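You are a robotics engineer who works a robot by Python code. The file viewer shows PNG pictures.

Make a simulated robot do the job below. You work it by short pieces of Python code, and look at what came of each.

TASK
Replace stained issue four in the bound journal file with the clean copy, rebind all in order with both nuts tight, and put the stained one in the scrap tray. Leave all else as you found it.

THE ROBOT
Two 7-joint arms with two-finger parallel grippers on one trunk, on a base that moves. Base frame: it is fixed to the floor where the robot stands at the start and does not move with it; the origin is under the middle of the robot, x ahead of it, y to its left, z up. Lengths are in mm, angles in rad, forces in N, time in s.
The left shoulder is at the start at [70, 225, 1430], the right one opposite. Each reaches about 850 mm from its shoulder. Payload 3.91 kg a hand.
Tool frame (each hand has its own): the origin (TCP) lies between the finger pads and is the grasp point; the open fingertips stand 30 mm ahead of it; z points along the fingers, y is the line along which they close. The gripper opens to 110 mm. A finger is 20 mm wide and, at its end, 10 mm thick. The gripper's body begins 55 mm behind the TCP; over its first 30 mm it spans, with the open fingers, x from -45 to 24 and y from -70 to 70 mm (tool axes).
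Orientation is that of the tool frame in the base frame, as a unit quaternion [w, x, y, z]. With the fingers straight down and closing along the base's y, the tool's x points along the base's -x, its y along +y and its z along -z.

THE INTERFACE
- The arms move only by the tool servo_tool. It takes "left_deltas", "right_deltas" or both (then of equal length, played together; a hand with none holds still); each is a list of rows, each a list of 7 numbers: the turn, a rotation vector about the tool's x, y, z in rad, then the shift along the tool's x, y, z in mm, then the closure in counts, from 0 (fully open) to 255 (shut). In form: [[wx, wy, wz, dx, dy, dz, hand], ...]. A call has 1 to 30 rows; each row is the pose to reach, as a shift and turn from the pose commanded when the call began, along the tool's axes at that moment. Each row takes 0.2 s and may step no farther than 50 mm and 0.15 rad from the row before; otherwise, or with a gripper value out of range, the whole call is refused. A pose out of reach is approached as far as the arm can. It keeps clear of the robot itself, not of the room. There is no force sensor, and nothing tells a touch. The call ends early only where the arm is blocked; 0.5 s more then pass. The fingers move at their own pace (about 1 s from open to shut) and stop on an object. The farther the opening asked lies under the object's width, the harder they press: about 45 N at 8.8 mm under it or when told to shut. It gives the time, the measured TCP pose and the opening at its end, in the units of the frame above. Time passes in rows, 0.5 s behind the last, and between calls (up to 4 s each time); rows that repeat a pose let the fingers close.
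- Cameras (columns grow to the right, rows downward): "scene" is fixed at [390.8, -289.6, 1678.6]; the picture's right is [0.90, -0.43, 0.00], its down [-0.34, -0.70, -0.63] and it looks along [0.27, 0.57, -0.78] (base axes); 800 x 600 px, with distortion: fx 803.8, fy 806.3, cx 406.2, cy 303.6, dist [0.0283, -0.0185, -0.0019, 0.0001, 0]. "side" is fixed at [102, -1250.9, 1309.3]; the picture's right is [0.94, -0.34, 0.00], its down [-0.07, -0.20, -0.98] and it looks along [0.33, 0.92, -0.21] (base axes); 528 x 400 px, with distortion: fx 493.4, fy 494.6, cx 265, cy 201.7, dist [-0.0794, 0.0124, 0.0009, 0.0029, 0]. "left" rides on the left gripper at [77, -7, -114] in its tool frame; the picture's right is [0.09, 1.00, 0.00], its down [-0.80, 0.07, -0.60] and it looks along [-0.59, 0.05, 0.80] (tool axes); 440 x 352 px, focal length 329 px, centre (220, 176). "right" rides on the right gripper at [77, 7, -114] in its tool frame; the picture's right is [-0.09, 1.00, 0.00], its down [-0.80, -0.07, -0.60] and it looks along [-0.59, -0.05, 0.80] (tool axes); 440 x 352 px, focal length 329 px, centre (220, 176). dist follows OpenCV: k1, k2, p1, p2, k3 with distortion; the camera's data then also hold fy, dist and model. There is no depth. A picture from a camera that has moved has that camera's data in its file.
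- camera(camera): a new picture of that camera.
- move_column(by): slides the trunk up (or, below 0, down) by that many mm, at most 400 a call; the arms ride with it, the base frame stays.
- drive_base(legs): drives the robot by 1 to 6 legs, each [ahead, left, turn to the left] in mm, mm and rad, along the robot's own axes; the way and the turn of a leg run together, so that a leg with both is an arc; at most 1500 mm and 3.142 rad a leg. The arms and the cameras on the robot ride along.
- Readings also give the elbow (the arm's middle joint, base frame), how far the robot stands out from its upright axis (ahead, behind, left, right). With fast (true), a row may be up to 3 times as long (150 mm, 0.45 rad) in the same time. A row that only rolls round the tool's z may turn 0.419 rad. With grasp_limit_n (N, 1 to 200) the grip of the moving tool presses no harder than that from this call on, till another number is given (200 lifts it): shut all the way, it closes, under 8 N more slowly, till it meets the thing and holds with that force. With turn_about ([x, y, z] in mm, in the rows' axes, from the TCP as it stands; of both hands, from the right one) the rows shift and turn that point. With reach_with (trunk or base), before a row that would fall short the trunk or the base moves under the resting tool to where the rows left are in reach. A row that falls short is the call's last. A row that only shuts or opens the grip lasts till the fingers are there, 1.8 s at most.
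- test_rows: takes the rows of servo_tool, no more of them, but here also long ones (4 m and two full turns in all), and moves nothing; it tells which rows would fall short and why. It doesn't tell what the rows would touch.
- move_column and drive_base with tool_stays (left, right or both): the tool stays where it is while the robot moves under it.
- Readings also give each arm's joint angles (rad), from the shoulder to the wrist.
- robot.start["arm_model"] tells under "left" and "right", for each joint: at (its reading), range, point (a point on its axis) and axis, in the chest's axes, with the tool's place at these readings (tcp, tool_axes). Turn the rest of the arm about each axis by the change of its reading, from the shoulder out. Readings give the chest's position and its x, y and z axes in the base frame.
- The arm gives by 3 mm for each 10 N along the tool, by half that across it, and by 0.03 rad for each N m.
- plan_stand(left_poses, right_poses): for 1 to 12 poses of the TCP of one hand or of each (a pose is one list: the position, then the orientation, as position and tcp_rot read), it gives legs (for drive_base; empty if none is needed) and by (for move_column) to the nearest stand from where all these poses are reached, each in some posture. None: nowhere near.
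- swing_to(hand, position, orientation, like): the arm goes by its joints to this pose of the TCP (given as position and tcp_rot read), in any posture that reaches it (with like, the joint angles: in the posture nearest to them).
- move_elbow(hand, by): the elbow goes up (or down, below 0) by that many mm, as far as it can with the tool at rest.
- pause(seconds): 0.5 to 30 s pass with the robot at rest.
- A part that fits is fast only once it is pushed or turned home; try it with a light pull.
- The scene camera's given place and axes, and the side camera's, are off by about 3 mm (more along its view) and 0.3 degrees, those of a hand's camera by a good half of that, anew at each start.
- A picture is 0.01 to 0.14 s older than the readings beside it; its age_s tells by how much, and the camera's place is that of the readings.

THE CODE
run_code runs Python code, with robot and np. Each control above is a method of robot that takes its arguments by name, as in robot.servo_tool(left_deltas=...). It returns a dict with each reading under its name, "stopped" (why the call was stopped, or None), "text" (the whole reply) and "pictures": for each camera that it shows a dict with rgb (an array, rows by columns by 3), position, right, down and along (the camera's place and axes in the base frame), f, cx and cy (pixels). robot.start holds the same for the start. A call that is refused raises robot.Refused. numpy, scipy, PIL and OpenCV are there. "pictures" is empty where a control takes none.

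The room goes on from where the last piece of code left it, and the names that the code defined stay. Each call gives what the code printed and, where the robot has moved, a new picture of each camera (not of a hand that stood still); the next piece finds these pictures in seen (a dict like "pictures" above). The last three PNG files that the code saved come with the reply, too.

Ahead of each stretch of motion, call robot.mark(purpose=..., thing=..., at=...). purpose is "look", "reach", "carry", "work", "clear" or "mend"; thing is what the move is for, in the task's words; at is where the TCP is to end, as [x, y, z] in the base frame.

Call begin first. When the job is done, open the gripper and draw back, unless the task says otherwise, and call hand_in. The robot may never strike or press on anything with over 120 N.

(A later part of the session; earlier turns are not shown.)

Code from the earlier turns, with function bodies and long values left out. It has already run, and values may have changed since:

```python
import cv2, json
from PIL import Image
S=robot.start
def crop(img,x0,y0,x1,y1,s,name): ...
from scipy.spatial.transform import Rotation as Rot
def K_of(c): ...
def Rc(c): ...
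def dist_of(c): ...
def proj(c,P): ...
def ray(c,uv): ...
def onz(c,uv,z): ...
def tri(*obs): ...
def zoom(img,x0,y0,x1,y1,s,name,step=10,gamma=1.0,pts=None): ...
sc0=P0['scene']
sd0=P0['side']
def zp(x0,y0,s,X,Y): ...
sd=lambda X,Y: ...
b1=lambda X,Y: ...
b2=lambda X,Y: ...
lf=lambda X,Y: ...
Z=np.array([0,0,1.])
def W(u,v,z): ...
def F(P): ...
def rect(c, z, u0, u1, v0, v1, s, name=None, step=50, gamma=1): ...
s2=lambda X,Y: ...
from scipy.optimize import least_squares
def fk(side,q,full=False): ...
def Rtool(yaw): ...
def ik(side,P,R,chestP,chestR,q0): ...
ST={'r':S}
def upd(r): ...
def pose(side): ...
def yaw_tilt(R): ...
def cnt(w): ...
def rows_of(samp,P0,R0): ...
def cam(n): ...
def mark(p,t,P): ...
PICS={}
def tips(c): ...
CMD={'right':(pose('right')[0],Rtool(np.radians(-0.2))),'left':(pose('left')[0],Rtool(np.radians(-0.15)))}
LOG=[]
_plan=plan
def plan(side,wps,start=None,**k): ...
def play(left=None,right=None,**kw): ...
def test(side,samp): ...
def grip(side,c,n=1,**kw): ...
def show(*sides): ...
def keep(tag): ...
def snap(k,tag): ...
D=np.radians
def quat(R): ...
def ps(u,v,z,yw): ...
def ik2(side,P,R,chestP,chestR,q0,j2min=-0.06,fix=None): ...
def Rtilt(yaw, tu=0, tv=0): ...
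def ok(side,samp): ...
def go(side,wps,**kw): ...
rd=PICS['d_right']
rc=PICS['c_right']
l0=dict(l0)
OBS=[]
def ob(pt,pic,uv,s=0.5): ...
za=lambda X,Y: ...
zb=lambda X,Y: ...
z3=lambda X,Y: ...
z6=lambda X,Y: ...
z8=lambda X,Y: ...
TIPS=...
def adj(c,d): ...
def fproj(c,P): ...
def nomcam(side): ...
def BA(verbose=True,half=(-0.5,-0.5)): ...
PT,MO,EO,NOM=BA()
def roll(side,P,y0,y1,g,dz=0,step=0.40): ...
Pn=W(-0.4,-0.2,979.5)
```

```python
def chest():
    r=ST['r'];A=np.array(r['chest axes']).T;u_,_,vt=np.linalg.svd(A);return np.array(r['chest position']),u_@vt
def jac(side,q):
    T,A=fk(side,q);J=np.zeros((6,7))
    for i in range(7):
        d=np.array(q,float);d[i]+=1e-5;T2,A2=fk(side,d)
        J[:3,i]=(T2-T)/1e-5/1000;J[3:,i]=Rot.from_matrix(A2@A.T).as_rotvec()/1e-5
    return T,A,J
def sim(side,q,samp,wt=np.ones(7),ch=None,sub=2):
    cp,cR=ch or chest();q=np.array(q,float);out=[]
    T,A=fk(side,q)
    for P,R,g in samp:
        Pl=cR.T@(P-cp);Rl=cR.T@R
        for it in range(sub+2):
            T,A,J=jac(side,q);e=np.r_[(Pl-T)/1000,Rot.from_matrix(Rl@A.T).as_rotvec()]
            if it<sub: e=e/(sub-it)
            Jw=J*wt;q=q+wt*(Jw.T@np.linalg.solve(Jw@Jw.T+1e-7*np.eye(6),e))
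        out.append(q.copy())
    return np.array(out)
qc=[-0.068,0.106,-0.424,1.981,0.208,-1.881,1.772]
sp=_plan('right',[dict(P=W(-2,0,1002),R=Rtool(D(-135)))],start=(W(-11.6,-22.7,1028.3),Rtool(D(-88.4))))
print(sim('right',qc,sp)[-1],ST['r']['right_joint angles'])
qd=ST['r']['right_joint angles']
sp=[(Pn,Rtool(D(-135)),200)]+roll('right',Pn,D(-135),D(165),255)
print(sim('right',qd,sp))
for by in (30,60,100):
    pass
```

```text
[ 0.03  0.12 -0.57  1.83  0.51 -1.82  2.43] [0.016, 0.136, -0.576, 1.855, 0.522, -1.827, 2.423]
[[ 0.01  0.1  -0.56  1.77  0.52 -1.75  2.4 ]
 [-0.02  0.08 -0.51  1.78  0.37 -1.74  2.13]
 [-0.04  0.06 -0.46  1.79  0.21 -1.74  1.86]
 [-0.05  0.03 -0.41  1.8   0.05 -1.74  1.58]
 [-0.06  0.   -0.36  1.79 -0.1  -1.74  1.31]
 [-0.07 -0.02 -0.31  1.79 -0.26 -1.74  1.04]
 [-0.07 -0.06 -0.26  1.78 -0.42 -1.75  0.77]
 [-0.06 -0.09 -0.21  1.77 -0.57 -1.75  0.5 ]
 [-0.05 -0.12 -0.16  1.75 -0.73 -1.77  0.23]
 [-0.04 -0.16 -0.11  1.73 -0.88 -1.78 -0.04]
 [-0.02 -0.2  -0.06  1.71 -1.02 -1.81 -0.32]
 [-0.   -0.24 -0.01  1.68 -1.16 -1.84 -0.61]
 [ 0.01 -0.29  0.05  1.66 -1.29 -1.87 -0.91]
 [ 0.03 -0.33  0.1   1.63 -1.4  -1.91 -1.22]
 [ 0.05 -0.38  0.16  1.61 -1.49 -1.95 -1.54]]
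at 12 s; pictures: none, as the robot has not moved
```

```python
cp,cR=chest()
for nm,P in(('near',W(0,0,980)),('far',W(80,0,980)),('clean',W(-21,78,900)),('cleanup',W(-21,78,1005)),('t6up',W(131,-169,1005)),('t10up',W(-52,-169,1005))):
    print(nm);q=np.array(qd)
    for j5 in(1.4,1.2,.9,.5,0,-.4,-.8,-1.2):
        q,e,m=ik2('right',P,Rtool(D(-90)),cp,cR,q,j2min=-.4,fix=(4,j5))
        T,A,pp=fk('right',q,True)
        print('  ',q,round(e,1),F(cp+cR@pp[3]).round())
```

```text
near
   [ 0.26  0.21 -0.91  1.63  1.4  -1.91  1.06] 0.0 [-246. -184. 1147.]
   [ 0.18  0.18 -0.81  1.67  1.2  -1.85  1.17] 0.0 [-267. -176. 1141.]
   [ 0.09  0.14 -0.69  1.73  0.9  -1.79  1.36] 0.0 [-291. -167. 1135.]
   [ 0.01  0.1  -0.55  1.77  0.5  -1.75  1.63] 0.0 [-315. -154. 1131.]
   [-0.05  0.02 -0.39  1.8   0.   -1.74  1.96] 0.0 [-332. -135. 1130.]
   [-0.06 -0.05 -0.26  1.78 -0.4  -1.75  2.22] 0.0 [-335. -115. 1131.]
   [-0.05 -0.14 -0.13  1.74 -0.8  -1.78  2.48] 0.0 [-328.  -90. 1134.]
   [ 0.   -0.26  0.01  1.67 -1.2  -1.85  2.74] 0.0 [-313.  -60. 1141.]
far
   [ 0.4  -0.02 -0.68  1.28  1.4  -1.81  0.81] 0.0 [-204. -118. 1161.]
   [ 0.35 -0.02 -0.62  1.35  1.2  -1.77  0.97] 0.0 [-217. -119. 1154.]
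   [ 0.28 -0.02 -0.55  1.42  0.9  -1.74  1.21] 0.0 [-234. -120. 1148.]
   [ 0.22 -0.03 -0.45  1.49  0.5  -1.72  1.52] 0.0 [-251. -119. 1142.]
   [ 0.18 -0.06 -0.32  1.52  0.   -1.71  1.89] 0.0 [-261. -112. 1140.]
   [ 0.19 -0.1  -0.21  1.5  -0.4  -1.71  2.18] 0.0 [-259. -103. 1141.]
   [ 0.23 -0.14 -0.1   1.44 -0.8  -1.73  2.49] 0.0 [-249.  -92. 1146.]
   [ 0.29 -0.19  0.01  1.35 -1.2  -1.77  2.8 ] 0.0 [-230.  -80. 1154.]
clean
   [ 0.03 -0.4  -0.45  1.29  1.39 -1.22  0.68] 4.9 [-308.  -11. 1158.]
   [ 0.03 -0.24 -0.62  1.34  1.2  -1.39  1.01] 0.0 [-308.  -55. 1142.]
   [ 0.02 -0.12 -0.68  1.41  0.9  -1.47  1.36] 0.0 [-312.  -87. 1135.]
   [ 0.01 -0.04 -0.67  1.48  0.5  -1.5   1.74] 0.0 [-317. -110. 1132.]
   [ 0.   -0.   -0.6   1.51  0.   -1.51  2.17] 0.0 [-317. -124. 1131.]
   [ 0.03  0.01 -0.55  1.49 -0.4  -1.51  2.51] 0.0 [-308. -128. 1131.]
   [ 0.1   0.02 -0.52  1.43 -0.8  -1.48  2.88] 0.0 [-288. -131. 1134.]
   [ 0.1  -0.09 -0.31  1.4  -1.16 -1.58  3.  ] 30.9 [-286. -104. 1136.]
cleanup
   [ 0.41  0.15 -1.17  1.62  1.4  -2.01  1.32] 1.4 [-209. -163. 1159.]
   [ 0.32  0.14 -1.06  1.67  1.2  -1.94  1.42] 0.0 [-231. -159. 1149.]
   [ 0.21  0.11 -0.93  1.72  0.9  -1.87  1.6 ] 0.0 [-261. -153. 1140.]
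   [ 0.1   0.07 -0.78  1.77  0.5  -1.82  1.85] 0.0 [-290. -142. 1133.]
   [ 0.01 -0.01 -0.6   1.79  0.   -1.8   2.17] 0.0 [-314. -122. 1131.]
   [-0.02 -0.09 -0.47  1.78 -0.4  -1.82  2.42] 0.0 [-323.  -99. 1133.]
   [-0.03 -0.2  -0.33  1.74 -0.8  -1.85  2.67] 0.0 [-324.  -69. 1138.]
   [-0.02 -0.35 -0.17  1.67 -1.2  -1.94  2.91] 0.0 [-319.  -31. 1149.]
t6up
   [ 0.5   0.15 -0.36  1.19  1.4  -1.87  0.43] 0.0 [-176. -173. 1178.]
   [ 0.45  0.13 -0.29  1.26  1.2  -1.82  0.59] 0.0 [-189. -169. 1170.]
   [ 0.38  0.1  -0.2   1.34  0.9  -1.79  0.83] 0.0 [-205. -163. 1161.]
   [ 0.33  0.07 -0.08  1.42  0.5  -1.76  1.13] 0.0 [-220. -155. 1154.]
   [ 0.3   0.02  0.06  1.45  0.   -1.75  1.5 ] 0.0 [-226. -143. 1150.]
   [ 0.32 -0.02  0.18  1.43 -0.4  -1.76  1.79] 0.0 [-221. -135. 1152.]
   [ 0.38 -0.05  0.29  1.37 -0.8  -1.78  2.1 ] 0.0 [-207. -128. 1159.]
   [ 0.46 -0.07  0.41  1.26 -1.2  -1.82  2.41] 0.0 [-185. -124. 1170.]
t10up
   [-0.08  0.51 -0.49  1.98  1.4  -1.98  0.76] 0.0 [-339. -274. 1164.]
   [-0.16  0.41 -0.37  2.01  1.2  -1.92  0.84] 0.0 [-360. -250. 1154.]
   [-0.23  0.29 -0.23  2.04  0.9  -1.85  0.98] 0.0 [-382. -216. 1145.]
   [-0.29  0.14 -0.07  2.08  0.5  -1.8   1.19] 0.0 [-401. -175. 1140.]
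   [-0.31 -0.03  0.11  2.09  0.   -1.78  1.45] 0.0 [-406. -127. 1139.]
   [-0.27 -0.16  0.25  2.08 -0.4  -1.79  1.67] 0.0 [-395.  -91. 1140.]
   [-0.19 -0.3   0.41  2.05 -0.8  -1.83  1.88] 0.0 [-371.  -56. 1143.]
   [-0.08 -0.4   0.58  2.   -1.2  -1.89  2.11] 6.4 [-338.  -29. 1150.]
at 12 s; pictures: none, as the robot has not moved
```

```python
mark('reach','near nut',Pn)
sp=plan('right',[dict(P=Pn,R=Rtool(D(-165)),g=cnt(42),wr=.14)])
ok('right',sp+roll('right',Pn,D(-165),D(15),255))
play(right=sp);show('right');snap('right','e')
mark('work','near nut',Pn)
grip('right',255);show('right');e2=snap('right','f')
play(right=[(Pn,Rtool(D(-157)),255)]+roll('right',Pn,D(-157),D(15),255));show('right');e3=snap('right','g')
def strip(tags,box=(150,70,300,190),s=4,name='a.png',gamma=.75,cols=3):
    x0,y0,x1,y1=box;ims=[]
    for t in tags:
        zoom(PICS[t]['rgb'],x0,y0,x1,y1,s,'/tmp/_t.png',gamma=gamma,step=20);ims.append(np.array(Image.open('/tmp/_t.png')))
    while len(ims)%cols and len(ims)>cols: ims.append(ims[0]*0)
    Image.fromarray(np.vstack([np.hstack(ims[i:i+cols]) for i in range(0,len(ims),cols)])).save(name)
strip(['e_right','f_right','g_right'],s=3)
```

```text
right t=13.3 [ -1.25  -2.27 978.8 ] yaw -164.90 | err [-0.85 -2.07 -0.7 ] mrad [-0.03  2.    1.76] w 41.7 q [0.037, 0.136, -0.627, 1.773, 0.737, -1.772, 2.777] cz 1430.6
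right t=14.5 [ -1.42  -2.54 979.1 ] yaw -164.87 | err [-1.02 -2.34 -0.4 ] mrad [-0.06  4.    2.25] w 25.0 q [0.038, 0.14, -0.63, 1.773, 0.737, -1.775, 2.779] cz 1430.2
right t=16.7 [  0.71  -0.48 979.2 ] yaw 15.46 | err [ 1.11 -0.28 -0.3 ] mrad [ 2.06 -3.97  8.06] w 23.9 q [-0.082, -0.082, -0.209, 1.798, -0.562, -1.754, 0.485] cz 1429.6
at 17 s; pictures: scene, right, side, _t.png, a.png
```

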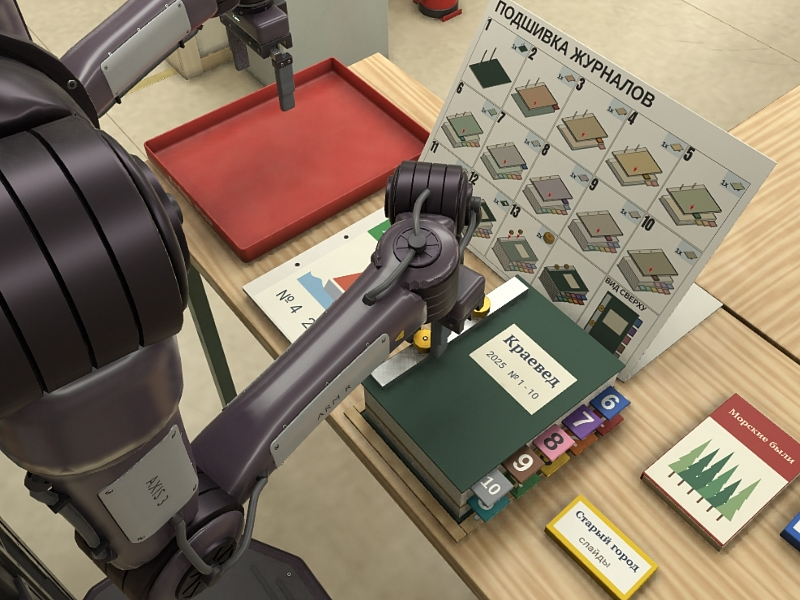

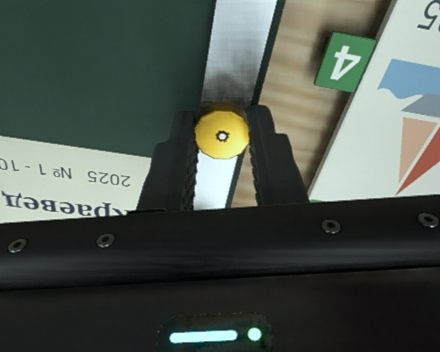

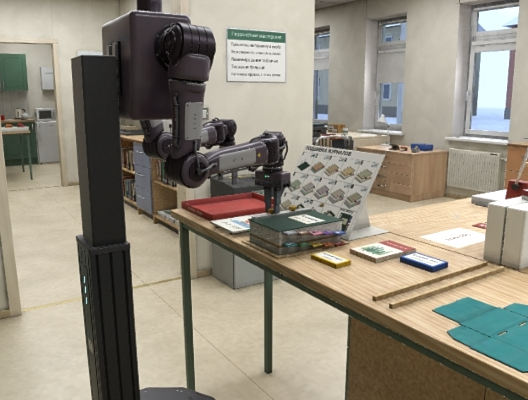

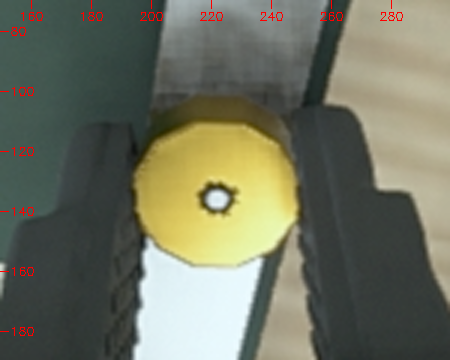

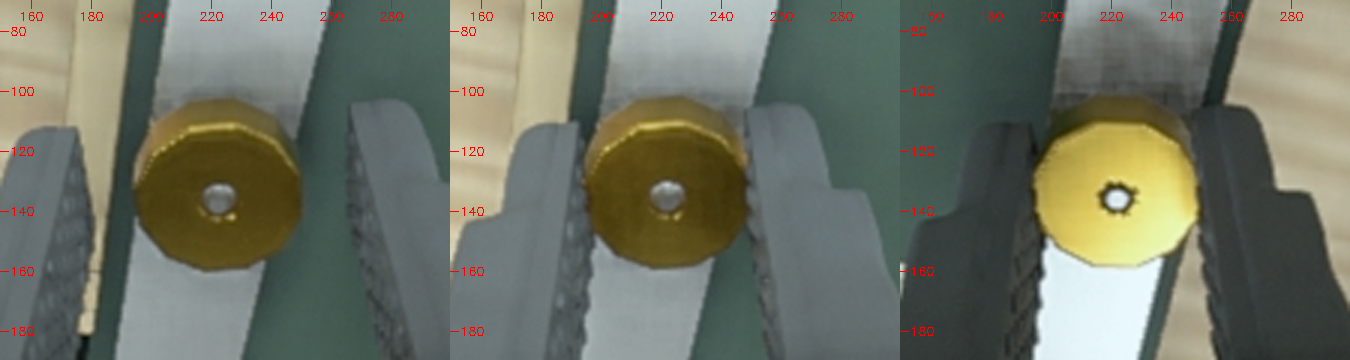

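```python
keep('g2')
import os
def strip(tags,box=(150,70,300,190),s=4,name='a.png',gamma=.75,cols=3,step=20):
    x0,y0,x1,y1=box;ims=[]
    for t in tags:
        zoom(PICS[t]['rgb'],x0,y0,x1,y1,s,'/tmp/_t.png',gamma=gamma,step=step);ims.append(np.array(Image.open('/tmp/_t.png')));os.remove('/tmp/_t.png')
    while len(ims)%cols and len(ims)>cols: ims.append(ims[0]*0)
    Image.fromarray(np.vstack([np.hstack(ims[i:i+cols]) for i in range(0,len(ims),cols)])).save(name)
strip(['0_scene','d_scene','g2_scene'],box=(405,320,445,362),s=11,step=10,gamma=1)
strip(['f_right','g_right','g2_right'],box=(188,95,258,165),s=7,name='b.png',step=10)
strip(['0_side','g2_side'],box=(255,195,305,225),s=14,name='c.png',step=10,cols=2)
```

```text
at 17 s; pictures: a.png, b.png, c.png
```

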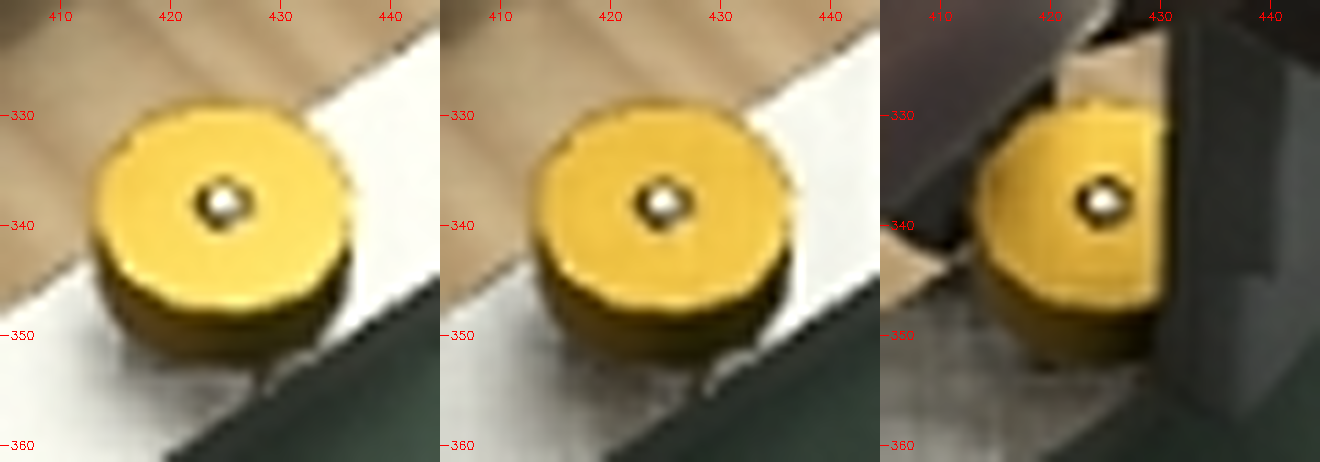

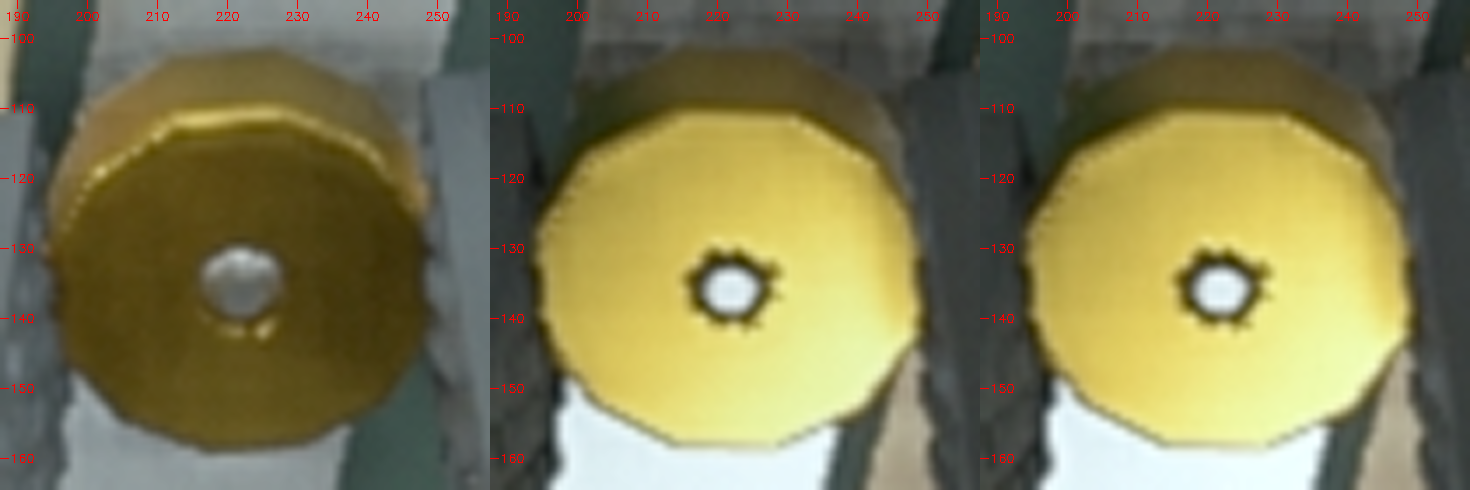

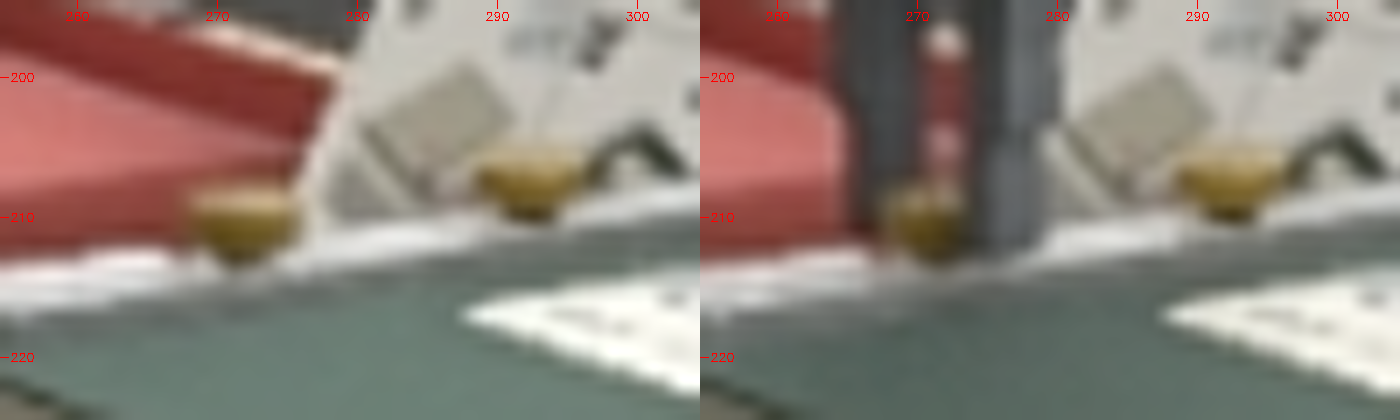

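```python
def unstroke(P,lift=2.0,tag=None,y0=-165,y1=15):
    yc=np.degrees(yaw_tilt(CMD['right'][1])[0])
    go_=cnt(36)
    grip('right',go_)
    play(right=[(P,Rtool(D(yc-8)),go_)]+roll('right',P,D(yc-8),D(y0),go_))
    grip('right',255);show('right')
    if tag: snap('right',tag+'0')
    play(right=[(P+Z*lift,Rtool(D(y0+8)),255)]+roll('right',P+Z*lift,D(y0+8),D(y1),255));show('right')
    if tag: snap('right',tag+'1');snap('scene',tag+'1')
unstroke(Pn,tag='h')
strip(['0_scene','g2_scene','h1_scene'],box=(405,320,445,362),s=11,step=10,gamma=1)
strip(['g_right','h0_right','h1_right'],box=(188,95,258,165),s=7,name='b.png',step=10)
```

```text
right t=20.9 [ -0.42  -1.34 980.9 ] yaw -164.90 | err [-0.02 -1.14  1.4 ] mrad [-0.09  6.    1.76] w 24.1 q [0.04, 0.138, -0.628, 1.773, 0.724, -1.777, 2.787] cz 1430.2
right t=23.1 [ -0.95  -1.42 981.3 ] yaw 15.24 | err [-0.55 -1.22 -0.2 ] mrad [ 0.03 -2.    4.18] w 24.3 q [-0.084, -0.079, -0.215, 1.801, -0.553, -1.758, 0.482] cz 1429.1
at 23 s; pictures: scene, side, a.png, b.png
```

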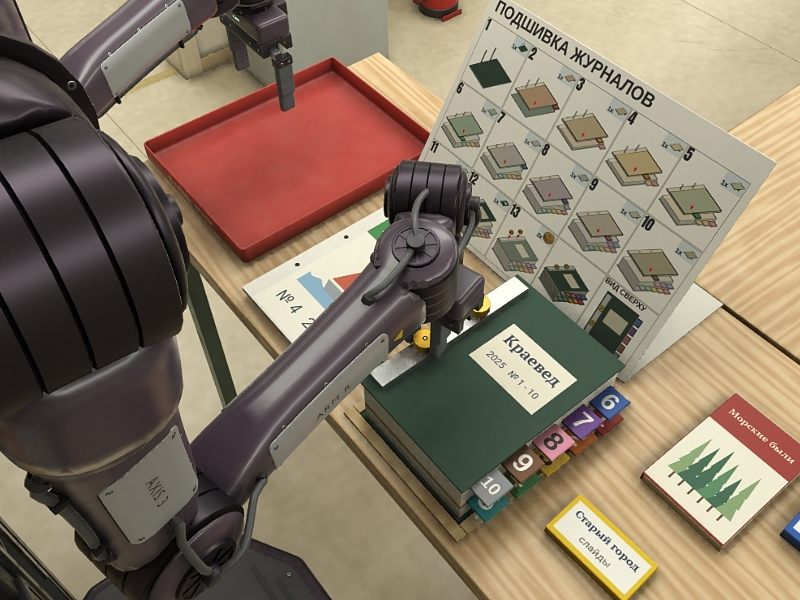

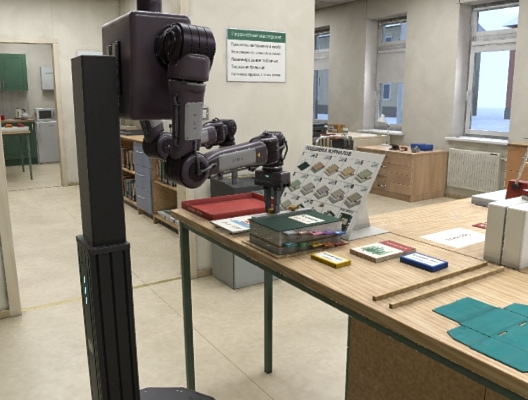

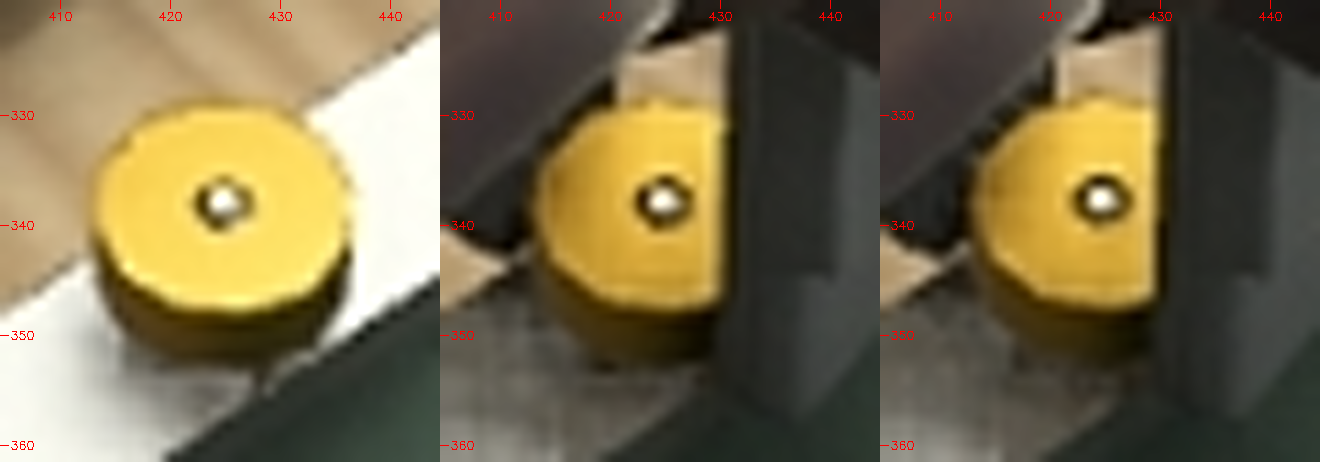

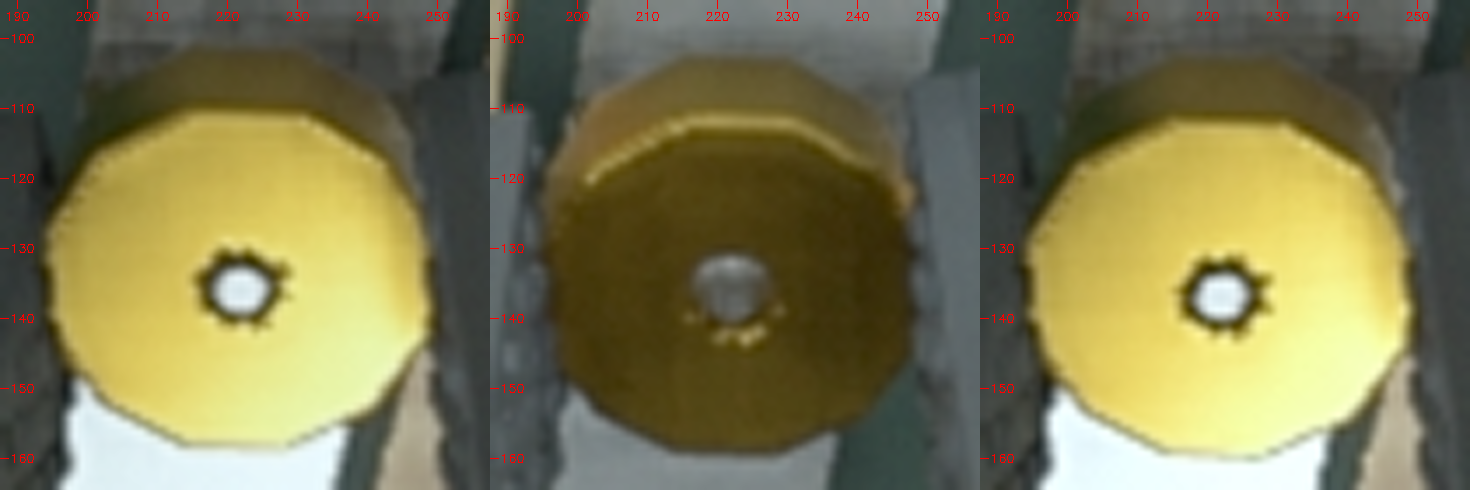

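```python
def gray(p): return cv2.cvtColor(p['rgb'],cv2.COLOR_RGB2GRAY).astype(np.float32)
from scipy.ndimage import map_coordinates,gaussian_filter
def shift(a,b,box,init=(0,0),mask=None,chan=None):
    A=gray(a) if chan is None else a['rgb'][...,chan].astype(float);B=gray(b) if chan is None else b['rgb'][...,chan].astype(float)
    A=gaussian_filter(A,.6);B=gaussian_filter(B,.6)
    x0,y0,x1,y1=box;yy,xx=np.mgrid[y0:y1,x0:x1];t=A[y0:y1,x0:x1].ravel()
    def f(p):
        w=map_coordinates(B,[yy+p[1],xx+p[0]],order=3).ravel();M=np.c_[w,np.ones_like(w)]
        return M@np.linalg.lstsq(M,t,rcond=None)[0]-t
    r=least_squares(f,np.array(init,float)+1e-3,diff_step=None,jac=lambda p:np.c_[(f(p+[.02,0])-f(p))/.02,(f(p+[0,.02])-f(p))/.02])
    return r.x,round(float(np.sqrt(np.mean(r.fun**2))),1)
print('px per mm z',proj(sc0,W(0,0,961))-proj(sc0,W(0,0,960)))
for t in('d_scene','g2_scene','h1_scene'):
    print(t,'dot',shift(sc0,PICS[t],(420,333,429,343)),'edge',shift(sc0,PICS[t],(416,343,428,351)),'label',shift(sc0,PICS[t],(486,345,540,400)),'barend',shift(sc0,PICS[t],(365,368,392,392)),'barfar',shift(sc0,PICS[t],(505,280,530,300)))
print([ (round(l[0],1),(l[1]['right'][1][0]-l[1]['right'][0][0])[2].round(1)) for l in LOG])
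```

```text
px per mm z [[ 0.02 -0.54]]
d_scene dot (array([0.03, 0.02]), 3.3) edge (array([-0.05, -0.01]), 2.1) label (array([ 0.02, -0.01]), 4.3) barend (array([-0.15, -0.03]), 15.6) barfar (array([-0.01,  0.  ]), 0.6)
g2_scene dot (array([0.1 , 0.05]), 11.1) edge (array([-0.12, -0.31]), 8.7) label (array([-0.01, -0.05]), 3.6) barend (array([0.12, 0.09]), 21.2) barfar (array([-0.07, -0.  ]), 1.4)
h1_scene dot (array([-0.07, -0.18]), 12.8) edge (array([-0.12, -0.53]), 8.0) label (array([-0.09, -0.09]), 3.7) barend (array([-0.03, -0.02]), 20.1) barfar (array([-0.17, -0.06]), 2.9)
[(6.1, np.float64(6.4)), (11.9, np.float64(0.0)), (13.3, np.float64(-0.7)), (14.5, np.float64(-0.4)), (16.7, np.float64(-0.3)), (17.8, np.float64(0.2)), (20.0, np.float64(-0.3)), (20.9, np.float64(1.4)), (23.1, np.float64(-0.2))]
at 23 s; pictures: none, as the robot has not moved
```

```python
def nutrise(t,box=(416,343,428,351)): 
    s=shift(sc0,PICS[t],box,init=(0,-.5));return round(-s[0][1]/.54,2),s[1]
for i,t in enumerate('ij'):
    unstroke(Pn+Z*0.4*(i+1),tag=t);h=nutrise(t+'1_scene');print(t,h,shift(sc0,PICS[t+'1_scene'],(486,345,540,400)))
    if h[0]>0.5*(i+3)+0.9: break
strip(['0_scene','i1_scene',t+'1_scene'],box=(405,320,445,362),s=11,step=10,gamma=1)
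strip(['h1_right','i1_right',t+'1_right'],box=(188,95,258,165),s=7,name='b.png',step=10)
```

```text
right t=27.1 [ -0.36  -1.97 980.1 ] yaw -165.01 | err [ 0.04 -1.77  0.2 ] mrad [-2.03  1.97 -0.18] w 24.1 q [0.04, 0.138, -0.628, 1.773, 0.714, -1.775, 2.798] cz 1429.5
right t=29.3 [ -1.43  -1.72 979.7 ] yaw 15.10 | err [-1.03 -1.52 -2.2 ] mrad [-4.03  1.94  1.76] w 24.1 q [-0.08, -0.082, -0.209, 1.796, -0.555, -1.759, 0.48] cz 1429.7
i (np.float64(1.39), 8.8) (array([-0.14, -0.11]), 3.6)
right t=32.9 [ -0.58  -2.02 981.8 ] yaw -165.12 | err [-0.18 -1.82  1.5 ] mrad [ 2.    0.03 -2.12] w 23.9 q [0.044, 0.141, -0.635, 1.775, 0.745, -1.777, 2.779] cz 1429.2
right t=35.1 [ -1.31  -1.64 980.8 ] yaw 15.24 | err [-0.91 -1.44 -1.5 ] mrad [ 0.03 -2.    4.18] w 24.0 q [-0.08, -0.086, -0.208, 1.798, -0.562, -1.761, 0.483] cz 1430.7
j (np.float64(1.89), 8.0) (array([-0.18, -0.14]), 3.8)
at 35 s; pictures: scene, side, a.png, b.png
```

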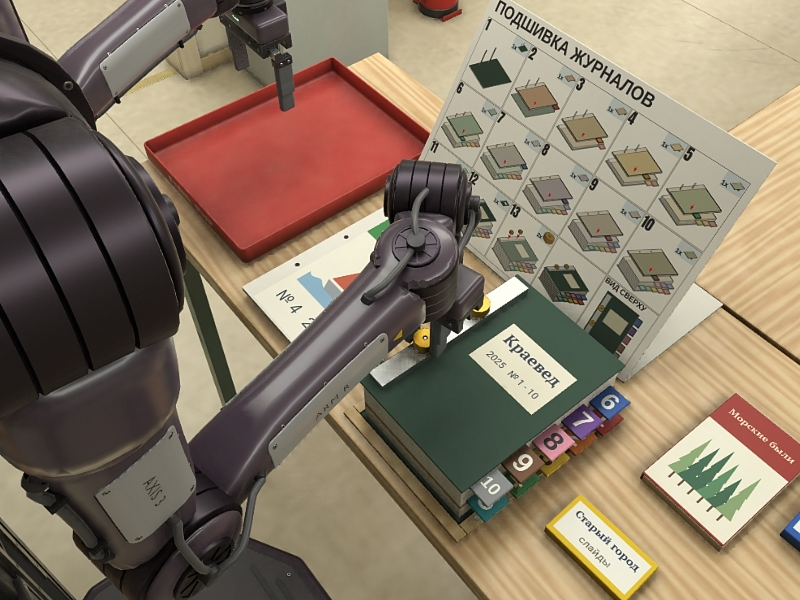

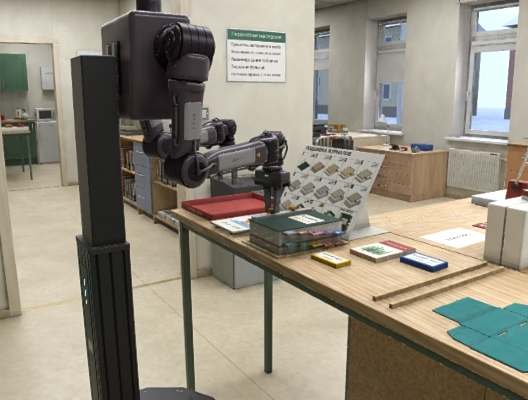

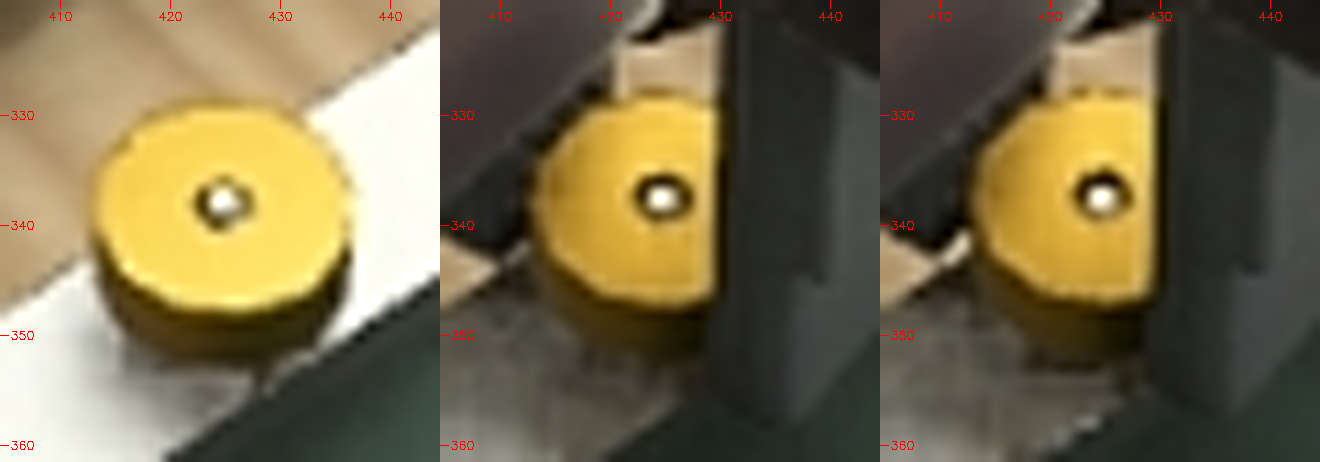

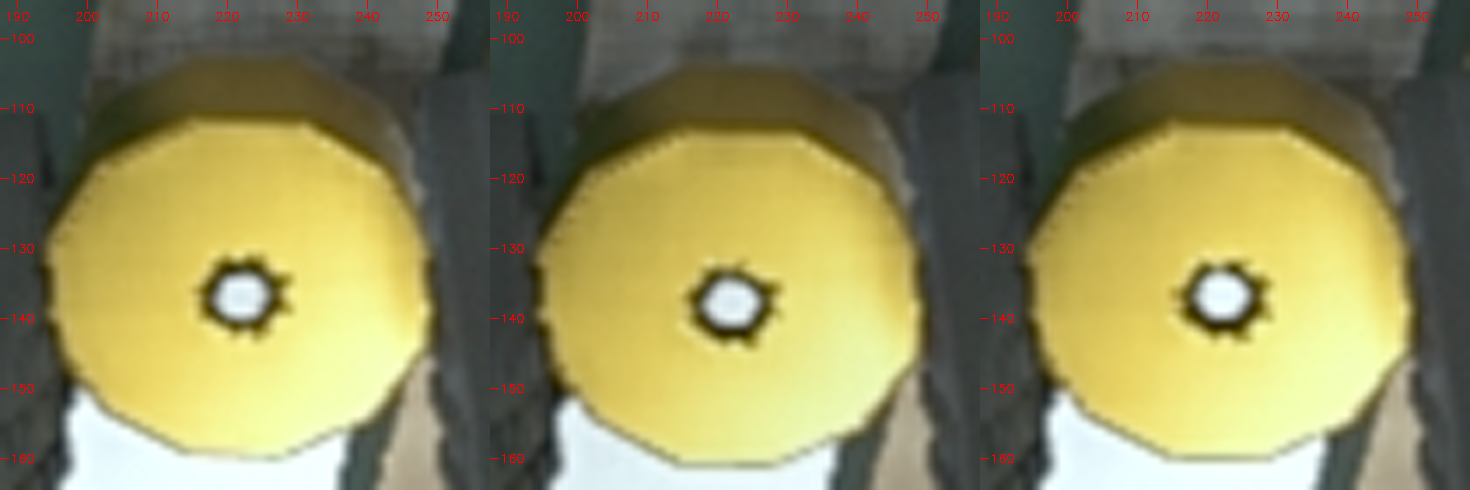

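```python
import time;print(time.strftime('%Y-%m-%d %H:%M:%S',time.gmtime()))
def stroke(Pg,ya,yb,lift=0.,w=35,**kw):
    """open, roll to ya, close, roll to yb (degrees)"""
    P,R=CMD['right'];yc=np.degrees(yaw_tilt(R)[0]);yc+=360*round((yb-yc)/360);go_=cnt(w)
    s1=np.sign(ya-yc)*8;s2=np.sign(yb-ya)*8
    sp=[(P,R,go_),(Pg,Rtool(D(yc+s1)),go_)]+roll('right',Pg,D(yc+s1),D(ya),go_,step=.41)
    sp+=[(Pg,Rtool(D(ya)),255),(Pg+Z*lift,Rtool(D(ya+s2)),255)]+roll('right',Pg+Z*lift,D(ya+s2),D(yb),255,step=.41)
    return play(right=sp,**kw)
n=4;hs=[1.89]
while n<12:
    stroke(Pn+Z*0.4*n,-165,15,lift=2);n+=1
    snap('scene','k%d'%n);snap('right','k%d'%n)
    h=shift(sc0,PICS['k%d_scene'%n],(416,343,428,351),init=(0,-.54*hs[-1]));hs.append(-h[0][1]/.54)
    show('right');print(n,round(hs[-1],2),h[1])
    if hs[-1]-hs[-2]>1.1 or hs[-1]-hs[-2]<0.1: break
strip(['0_scene','j1_scene','k%d_scene'%n],box=(405,320,445,362),s=11,step=10,gamma=1)
strip(['h1_right','j1_right','k%d_right'%n],box=(188,95,258,165),s=7,name='b.png',step=10)
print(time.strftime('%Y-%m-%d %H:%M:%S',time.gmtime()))
```

```text
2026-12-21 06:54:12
right t=40.6 [ -0.66  -1.49 981.2 ] yaw 15.35 | err [-0.26 -1.29 -1.9 ] mrad [-2.   -0.03  6.12] w 24.0 q [-0.082, -0.079, -0.218, 1.801, -0.538, -1.763, 0.469] cz 1431.0
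5 2.4 9.0
right t=46.3 [ -1.42  -2.54 982.5 ] yaw 15.46 | err [-1.02 -2.34 -1.  ] mrad [0.   0.   8.06] w 24.0 q [-0.082, -0.075, -0.223, 1.805, -0.511, -1.763, 0.447] cz 1430.0
6 2.83 9.1
right t=51.9 [ -1.52  -2.52 982.8 ] yaw 15.24 | err [-1.12 -2.32 -1.1 ] mrad [ 0.03 -2.    4.18] w 24.0 q [-0.084, -0.084, -0.213, 1.803, -0.555, -1.763, 0.48] cz 1430.5
7 3.2 8.4
right t=57.6 [ -0.96  -2.34 982.5 ] yaw 15.24 | err [-0.56 -2.14 -1.8 ] mrad [-2.   -0.03  4.18] w 24.0 q [-0.082, -0.073, -0.227, 1.805, -0.499, -1.763, 0.442] cz 1430.2
8 3.73 8.9
right t=63.0 [  0.26   0.25 985.1 ] yaw 15.24 | err [0.66 0.45 0.4 ] mrad [ 0.03 -2.    4.18] w 24.0 q [-0.082, -0.082, -0.222, 1.813, -0.52, -1.77, 0.457] cz 1429.3
9 7.13 11.6
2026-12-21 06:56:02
at 63 s; pictures: scene, right, side, a.png, b.png
```

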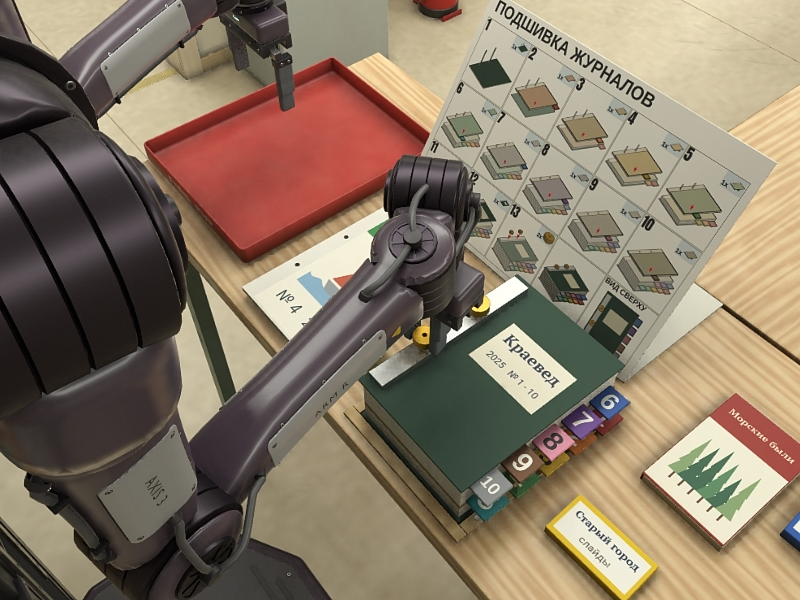

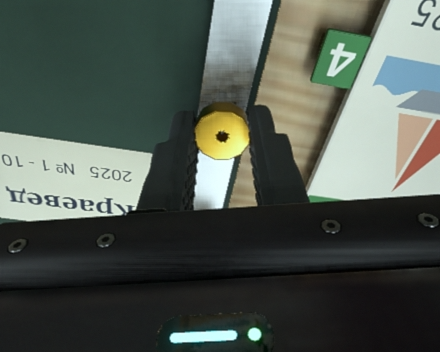

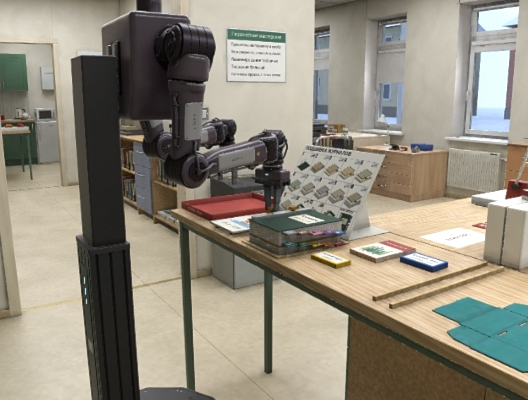

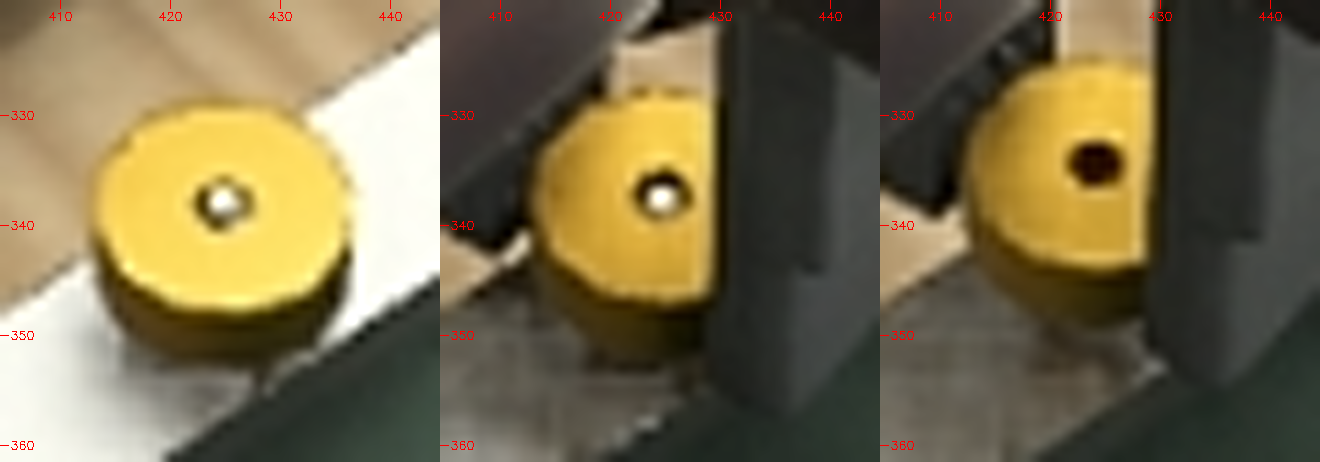

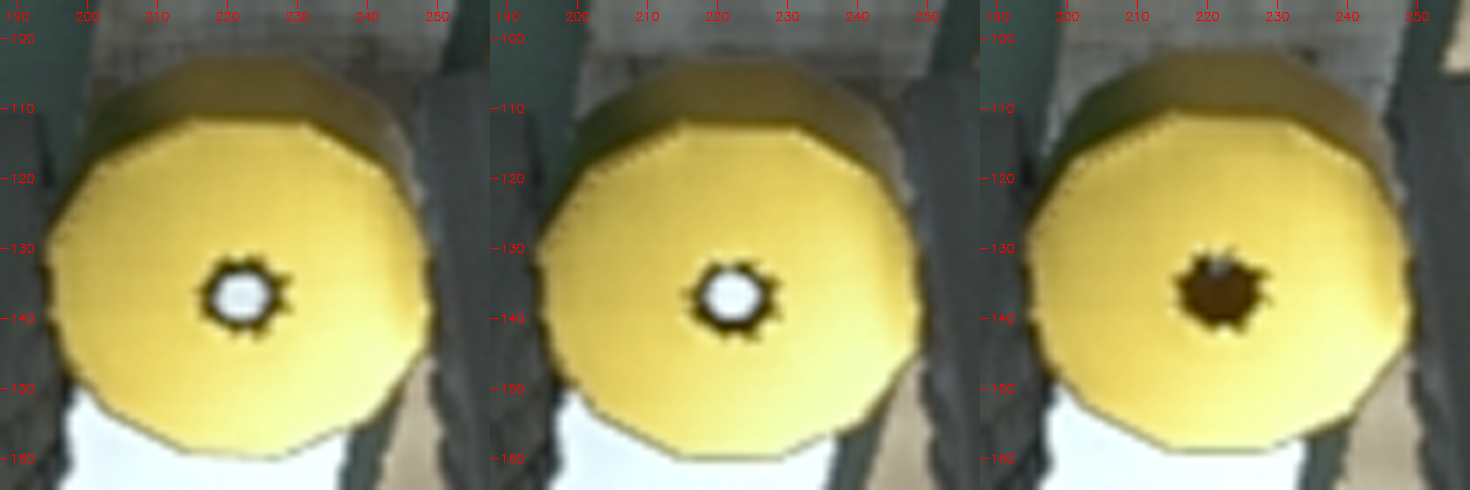

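```python
keep('k')
NP1=W(-60,-240,892.3);NP2=W(-60,-290,892.3)
print(F(CMD['right'][0]))
sp=plan('right',[dict(P=W(-0.4,-0.2,1002),v=14),dict(P=W(-0.4,-0.2,1014),b=10),dict(P=W(-60,-240,1000),R=Rtool(D(-60)),b=60,wr=.14),dict(P=NP1+Z*14,R=Rtool(D(-75))),dict(P=NP1,v=12)])
print(len(sp));print(sim('right',ST['r']['right_joint angles'],sp)[[0,5,10,-1]])
mark('carry','near nut',NP1)
play(right=ok('right',sp));show('right')
```

```text
[ -0.4  -0.2 984.7]
16
[[-0.07 -0.1  -0.21  1.82 -0.52 -1.8   0.45]
 [-0.2  -0.09  0.    2.01 -0.38 -1.82  0.59]
 [-0.26 -0.13  0.32  2.05 -0.17 -1.77  0.75]
 [-0.26 -0.1   0.36  1.76 -0.03 -1.48  0.96]]
right hand would fall short: row 1, 2, 3 (row 1: the arm would meet the robot's body; short by 6.0 mm and 0.0 rad; another posture of the arm reaches the last pose; with reach_with the robot looks for a place from which the rows are in reach)
Traceback (most recent call last):
  File "code26", line 8, in <module>
    play(right=ok('right',sp));show('right')
               ~~^^^^^^^^^^^^
  File "code14", line 7, in ok
    if 'every row is in reach' not in t: print(t);raise RuntimeError('test failed')
                                                  ^^^^^^^^^^^^^^^^^^^^^^^^^^^^^^^^^
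RuntimeError: test failed
at 63 s; pictures: scene, side
```

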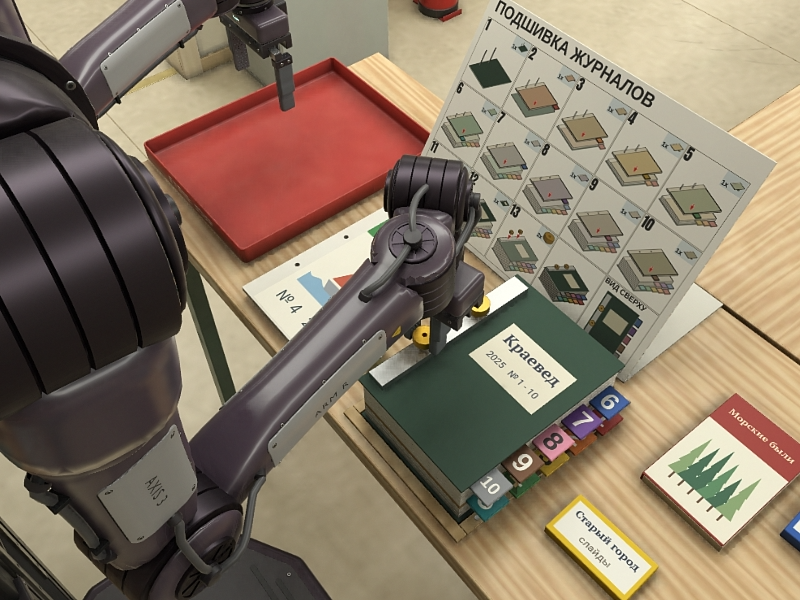

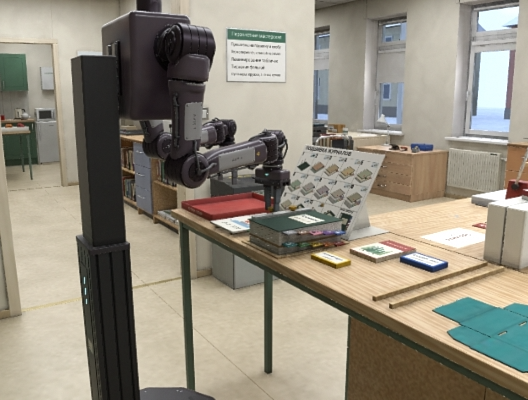

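```python
sp=plan('right',[dict(P=W(-0.4,-0.2,1002),R=Rtool(D(-8)),v=14),dict(P=W(-0.4,-0.2,1012),R=Rtool(D(-20)),b=10),dict(P=W(-50,-240,995),R=Rtool(D(-85)),b=60,wr=.14),dict(P=NP1+Z*14,R=Rtool(D(-105))),dict(P=NP1,v=12)])
print(len(sp));print(sim('right',ST['r']['right_joint angles'],sp)[[0,5,10,-1]])
mark('carry','near nut',NP1)
play(right=ok('right',sp));show('right')
```

```text
19
[[-0.07 -0.08 -0.22  1.8  -0.5  -1.77  0.48]
 [-0.07 -0.05 -0.28  1.88 -0.27 -1.83  0.9 ]
 [-0.24 -0.03  0.07  2.03 -0.08 -1.79  1.04]
 [-0.26 -0.11  0.32  1.75  0.19 -1.48  1.3 ]]
right t=67.6 [ -59.81 -240.49  894.  ] yaw -104.71 | err [ 0.19 -0.49  1.7 ] mrad [-2.39  7.89  5.09] w 24.0 q [-0.258, -0.105, 0.316, 1.759, 0.213, -1.484, 1.278] cz 1430.5
at 68 s; pictures: scene, right, side
```

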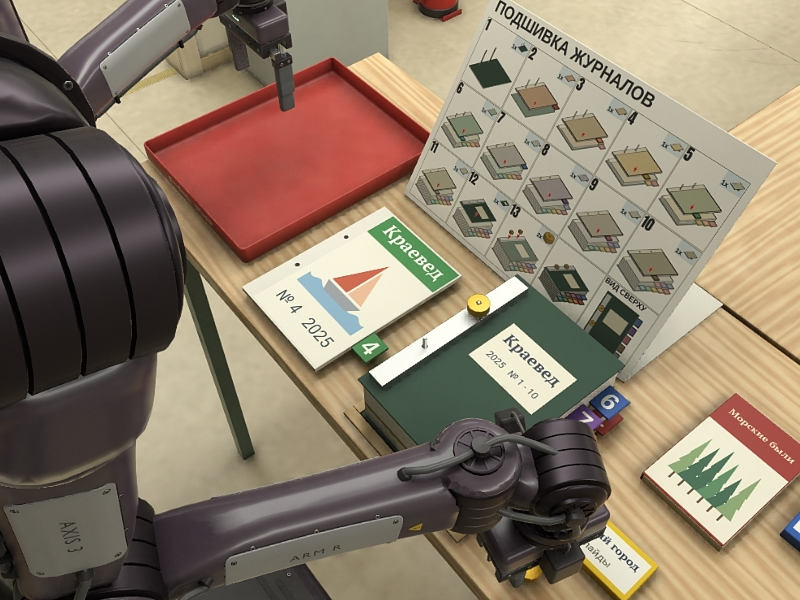

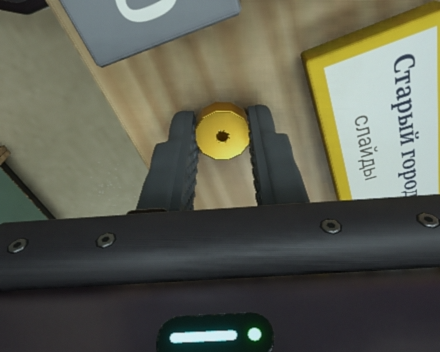

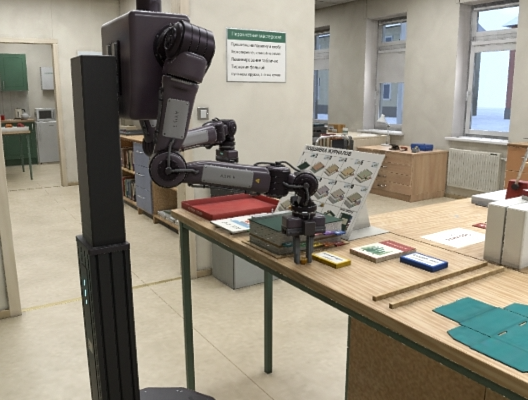

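```python
keep('l')
Pf=W(79.6,0.0,979.5)
def path_far(ya):
    return [(CMD['right'][0],CMD['right'][1],cnt(42))]+plan('right',[dict(P=NP1+Z*30,g=cnt(42),v=25),dict(P=W(-45,-235,1010),R=Rtool(D(-125)),b=50),dict(P=Pf+Z*28,R=Rtool(D(ya+6)),b=15,wr=.14),dict(P=Pf+Z*18,R=Rtool(D(ya)))])
for ya,yb in((-210,60),(-195,45)):
    sp=path_far(ya);print(len(sp))
    test('right',sp[::3]+[(Pf,Rtool(D(ya)),255)]+roll('right',Pf,D(ya),D(yb),255))
    print(sim('right',ST['r']['right_joint angles'],sp)[-1])
```

```text
18
right hand would fall short: row 18, 19 (row 18: the arm would meet the robot's body; short by 0.0 mm and 0.314 rad; another posture of the arm reaches the last pose; with reach_with the robot looks for a place from which the rows are in reach)
[ 0.31  0.02 -0.6   1.47  0.93 -1.81  3.32]
16
right hand would fall short: row 18 (row 18: the arm would meet the robot's body; short by 0.0 mm and 0.384 rad; another posture of the arm reaches the last pose; with reach_with the robot looks for a place from which the rows are in reach)
[ 0.29  0.02 -0.57  1.49  0.84 -1.8   3.12]
at 68 s; pictures: scene, side
```

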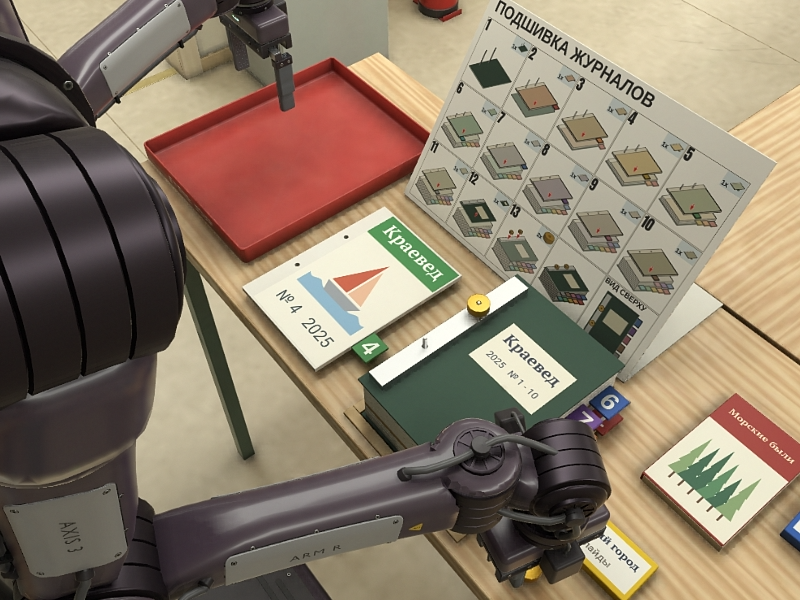

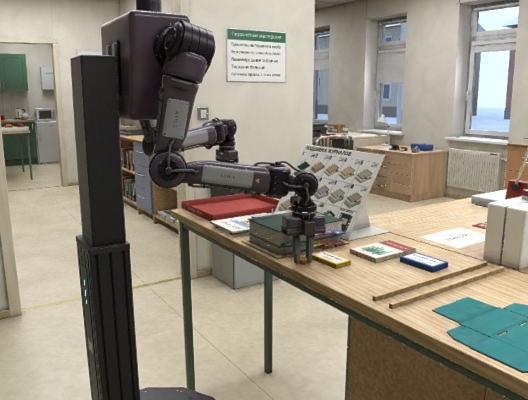

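```python
sp=path_far(-195)
ok('right',sp[::2]+[(Pf,Rtool(D(-195)),255)]+roll('right',Pf,D(-195),D(15),255))
mark('clear','near nut',NP1+Z*30);play(right=sp[:1])
mark('reach','far nut',Pf);play(right=sp[1:]);show('right')
def hcam(tag,use='mean'):
    c=PICS[tag];side=tag.split('_')[1]
    return adj(c,MO[side])
c=snap('right','m')
zoom(c['rgb'],130,40,330,200,6,'a.png',gamma=.7,pts=proj(hcam('m_right'),[PT['nutF']]))
```

```text
right t=72.1 [ 80.32   0.81 997.2 ] yaw 165.26 | err [ 0.72  0.81 -0.3 ] mrad [0.98 3.88 4.55] w 42.0 q [0.33, 0.038, -0.641, 1.461, 1.031, -1.836, 2.985] cz 1430.2
at 72 s; pictures: scene, right, side, a.png
```

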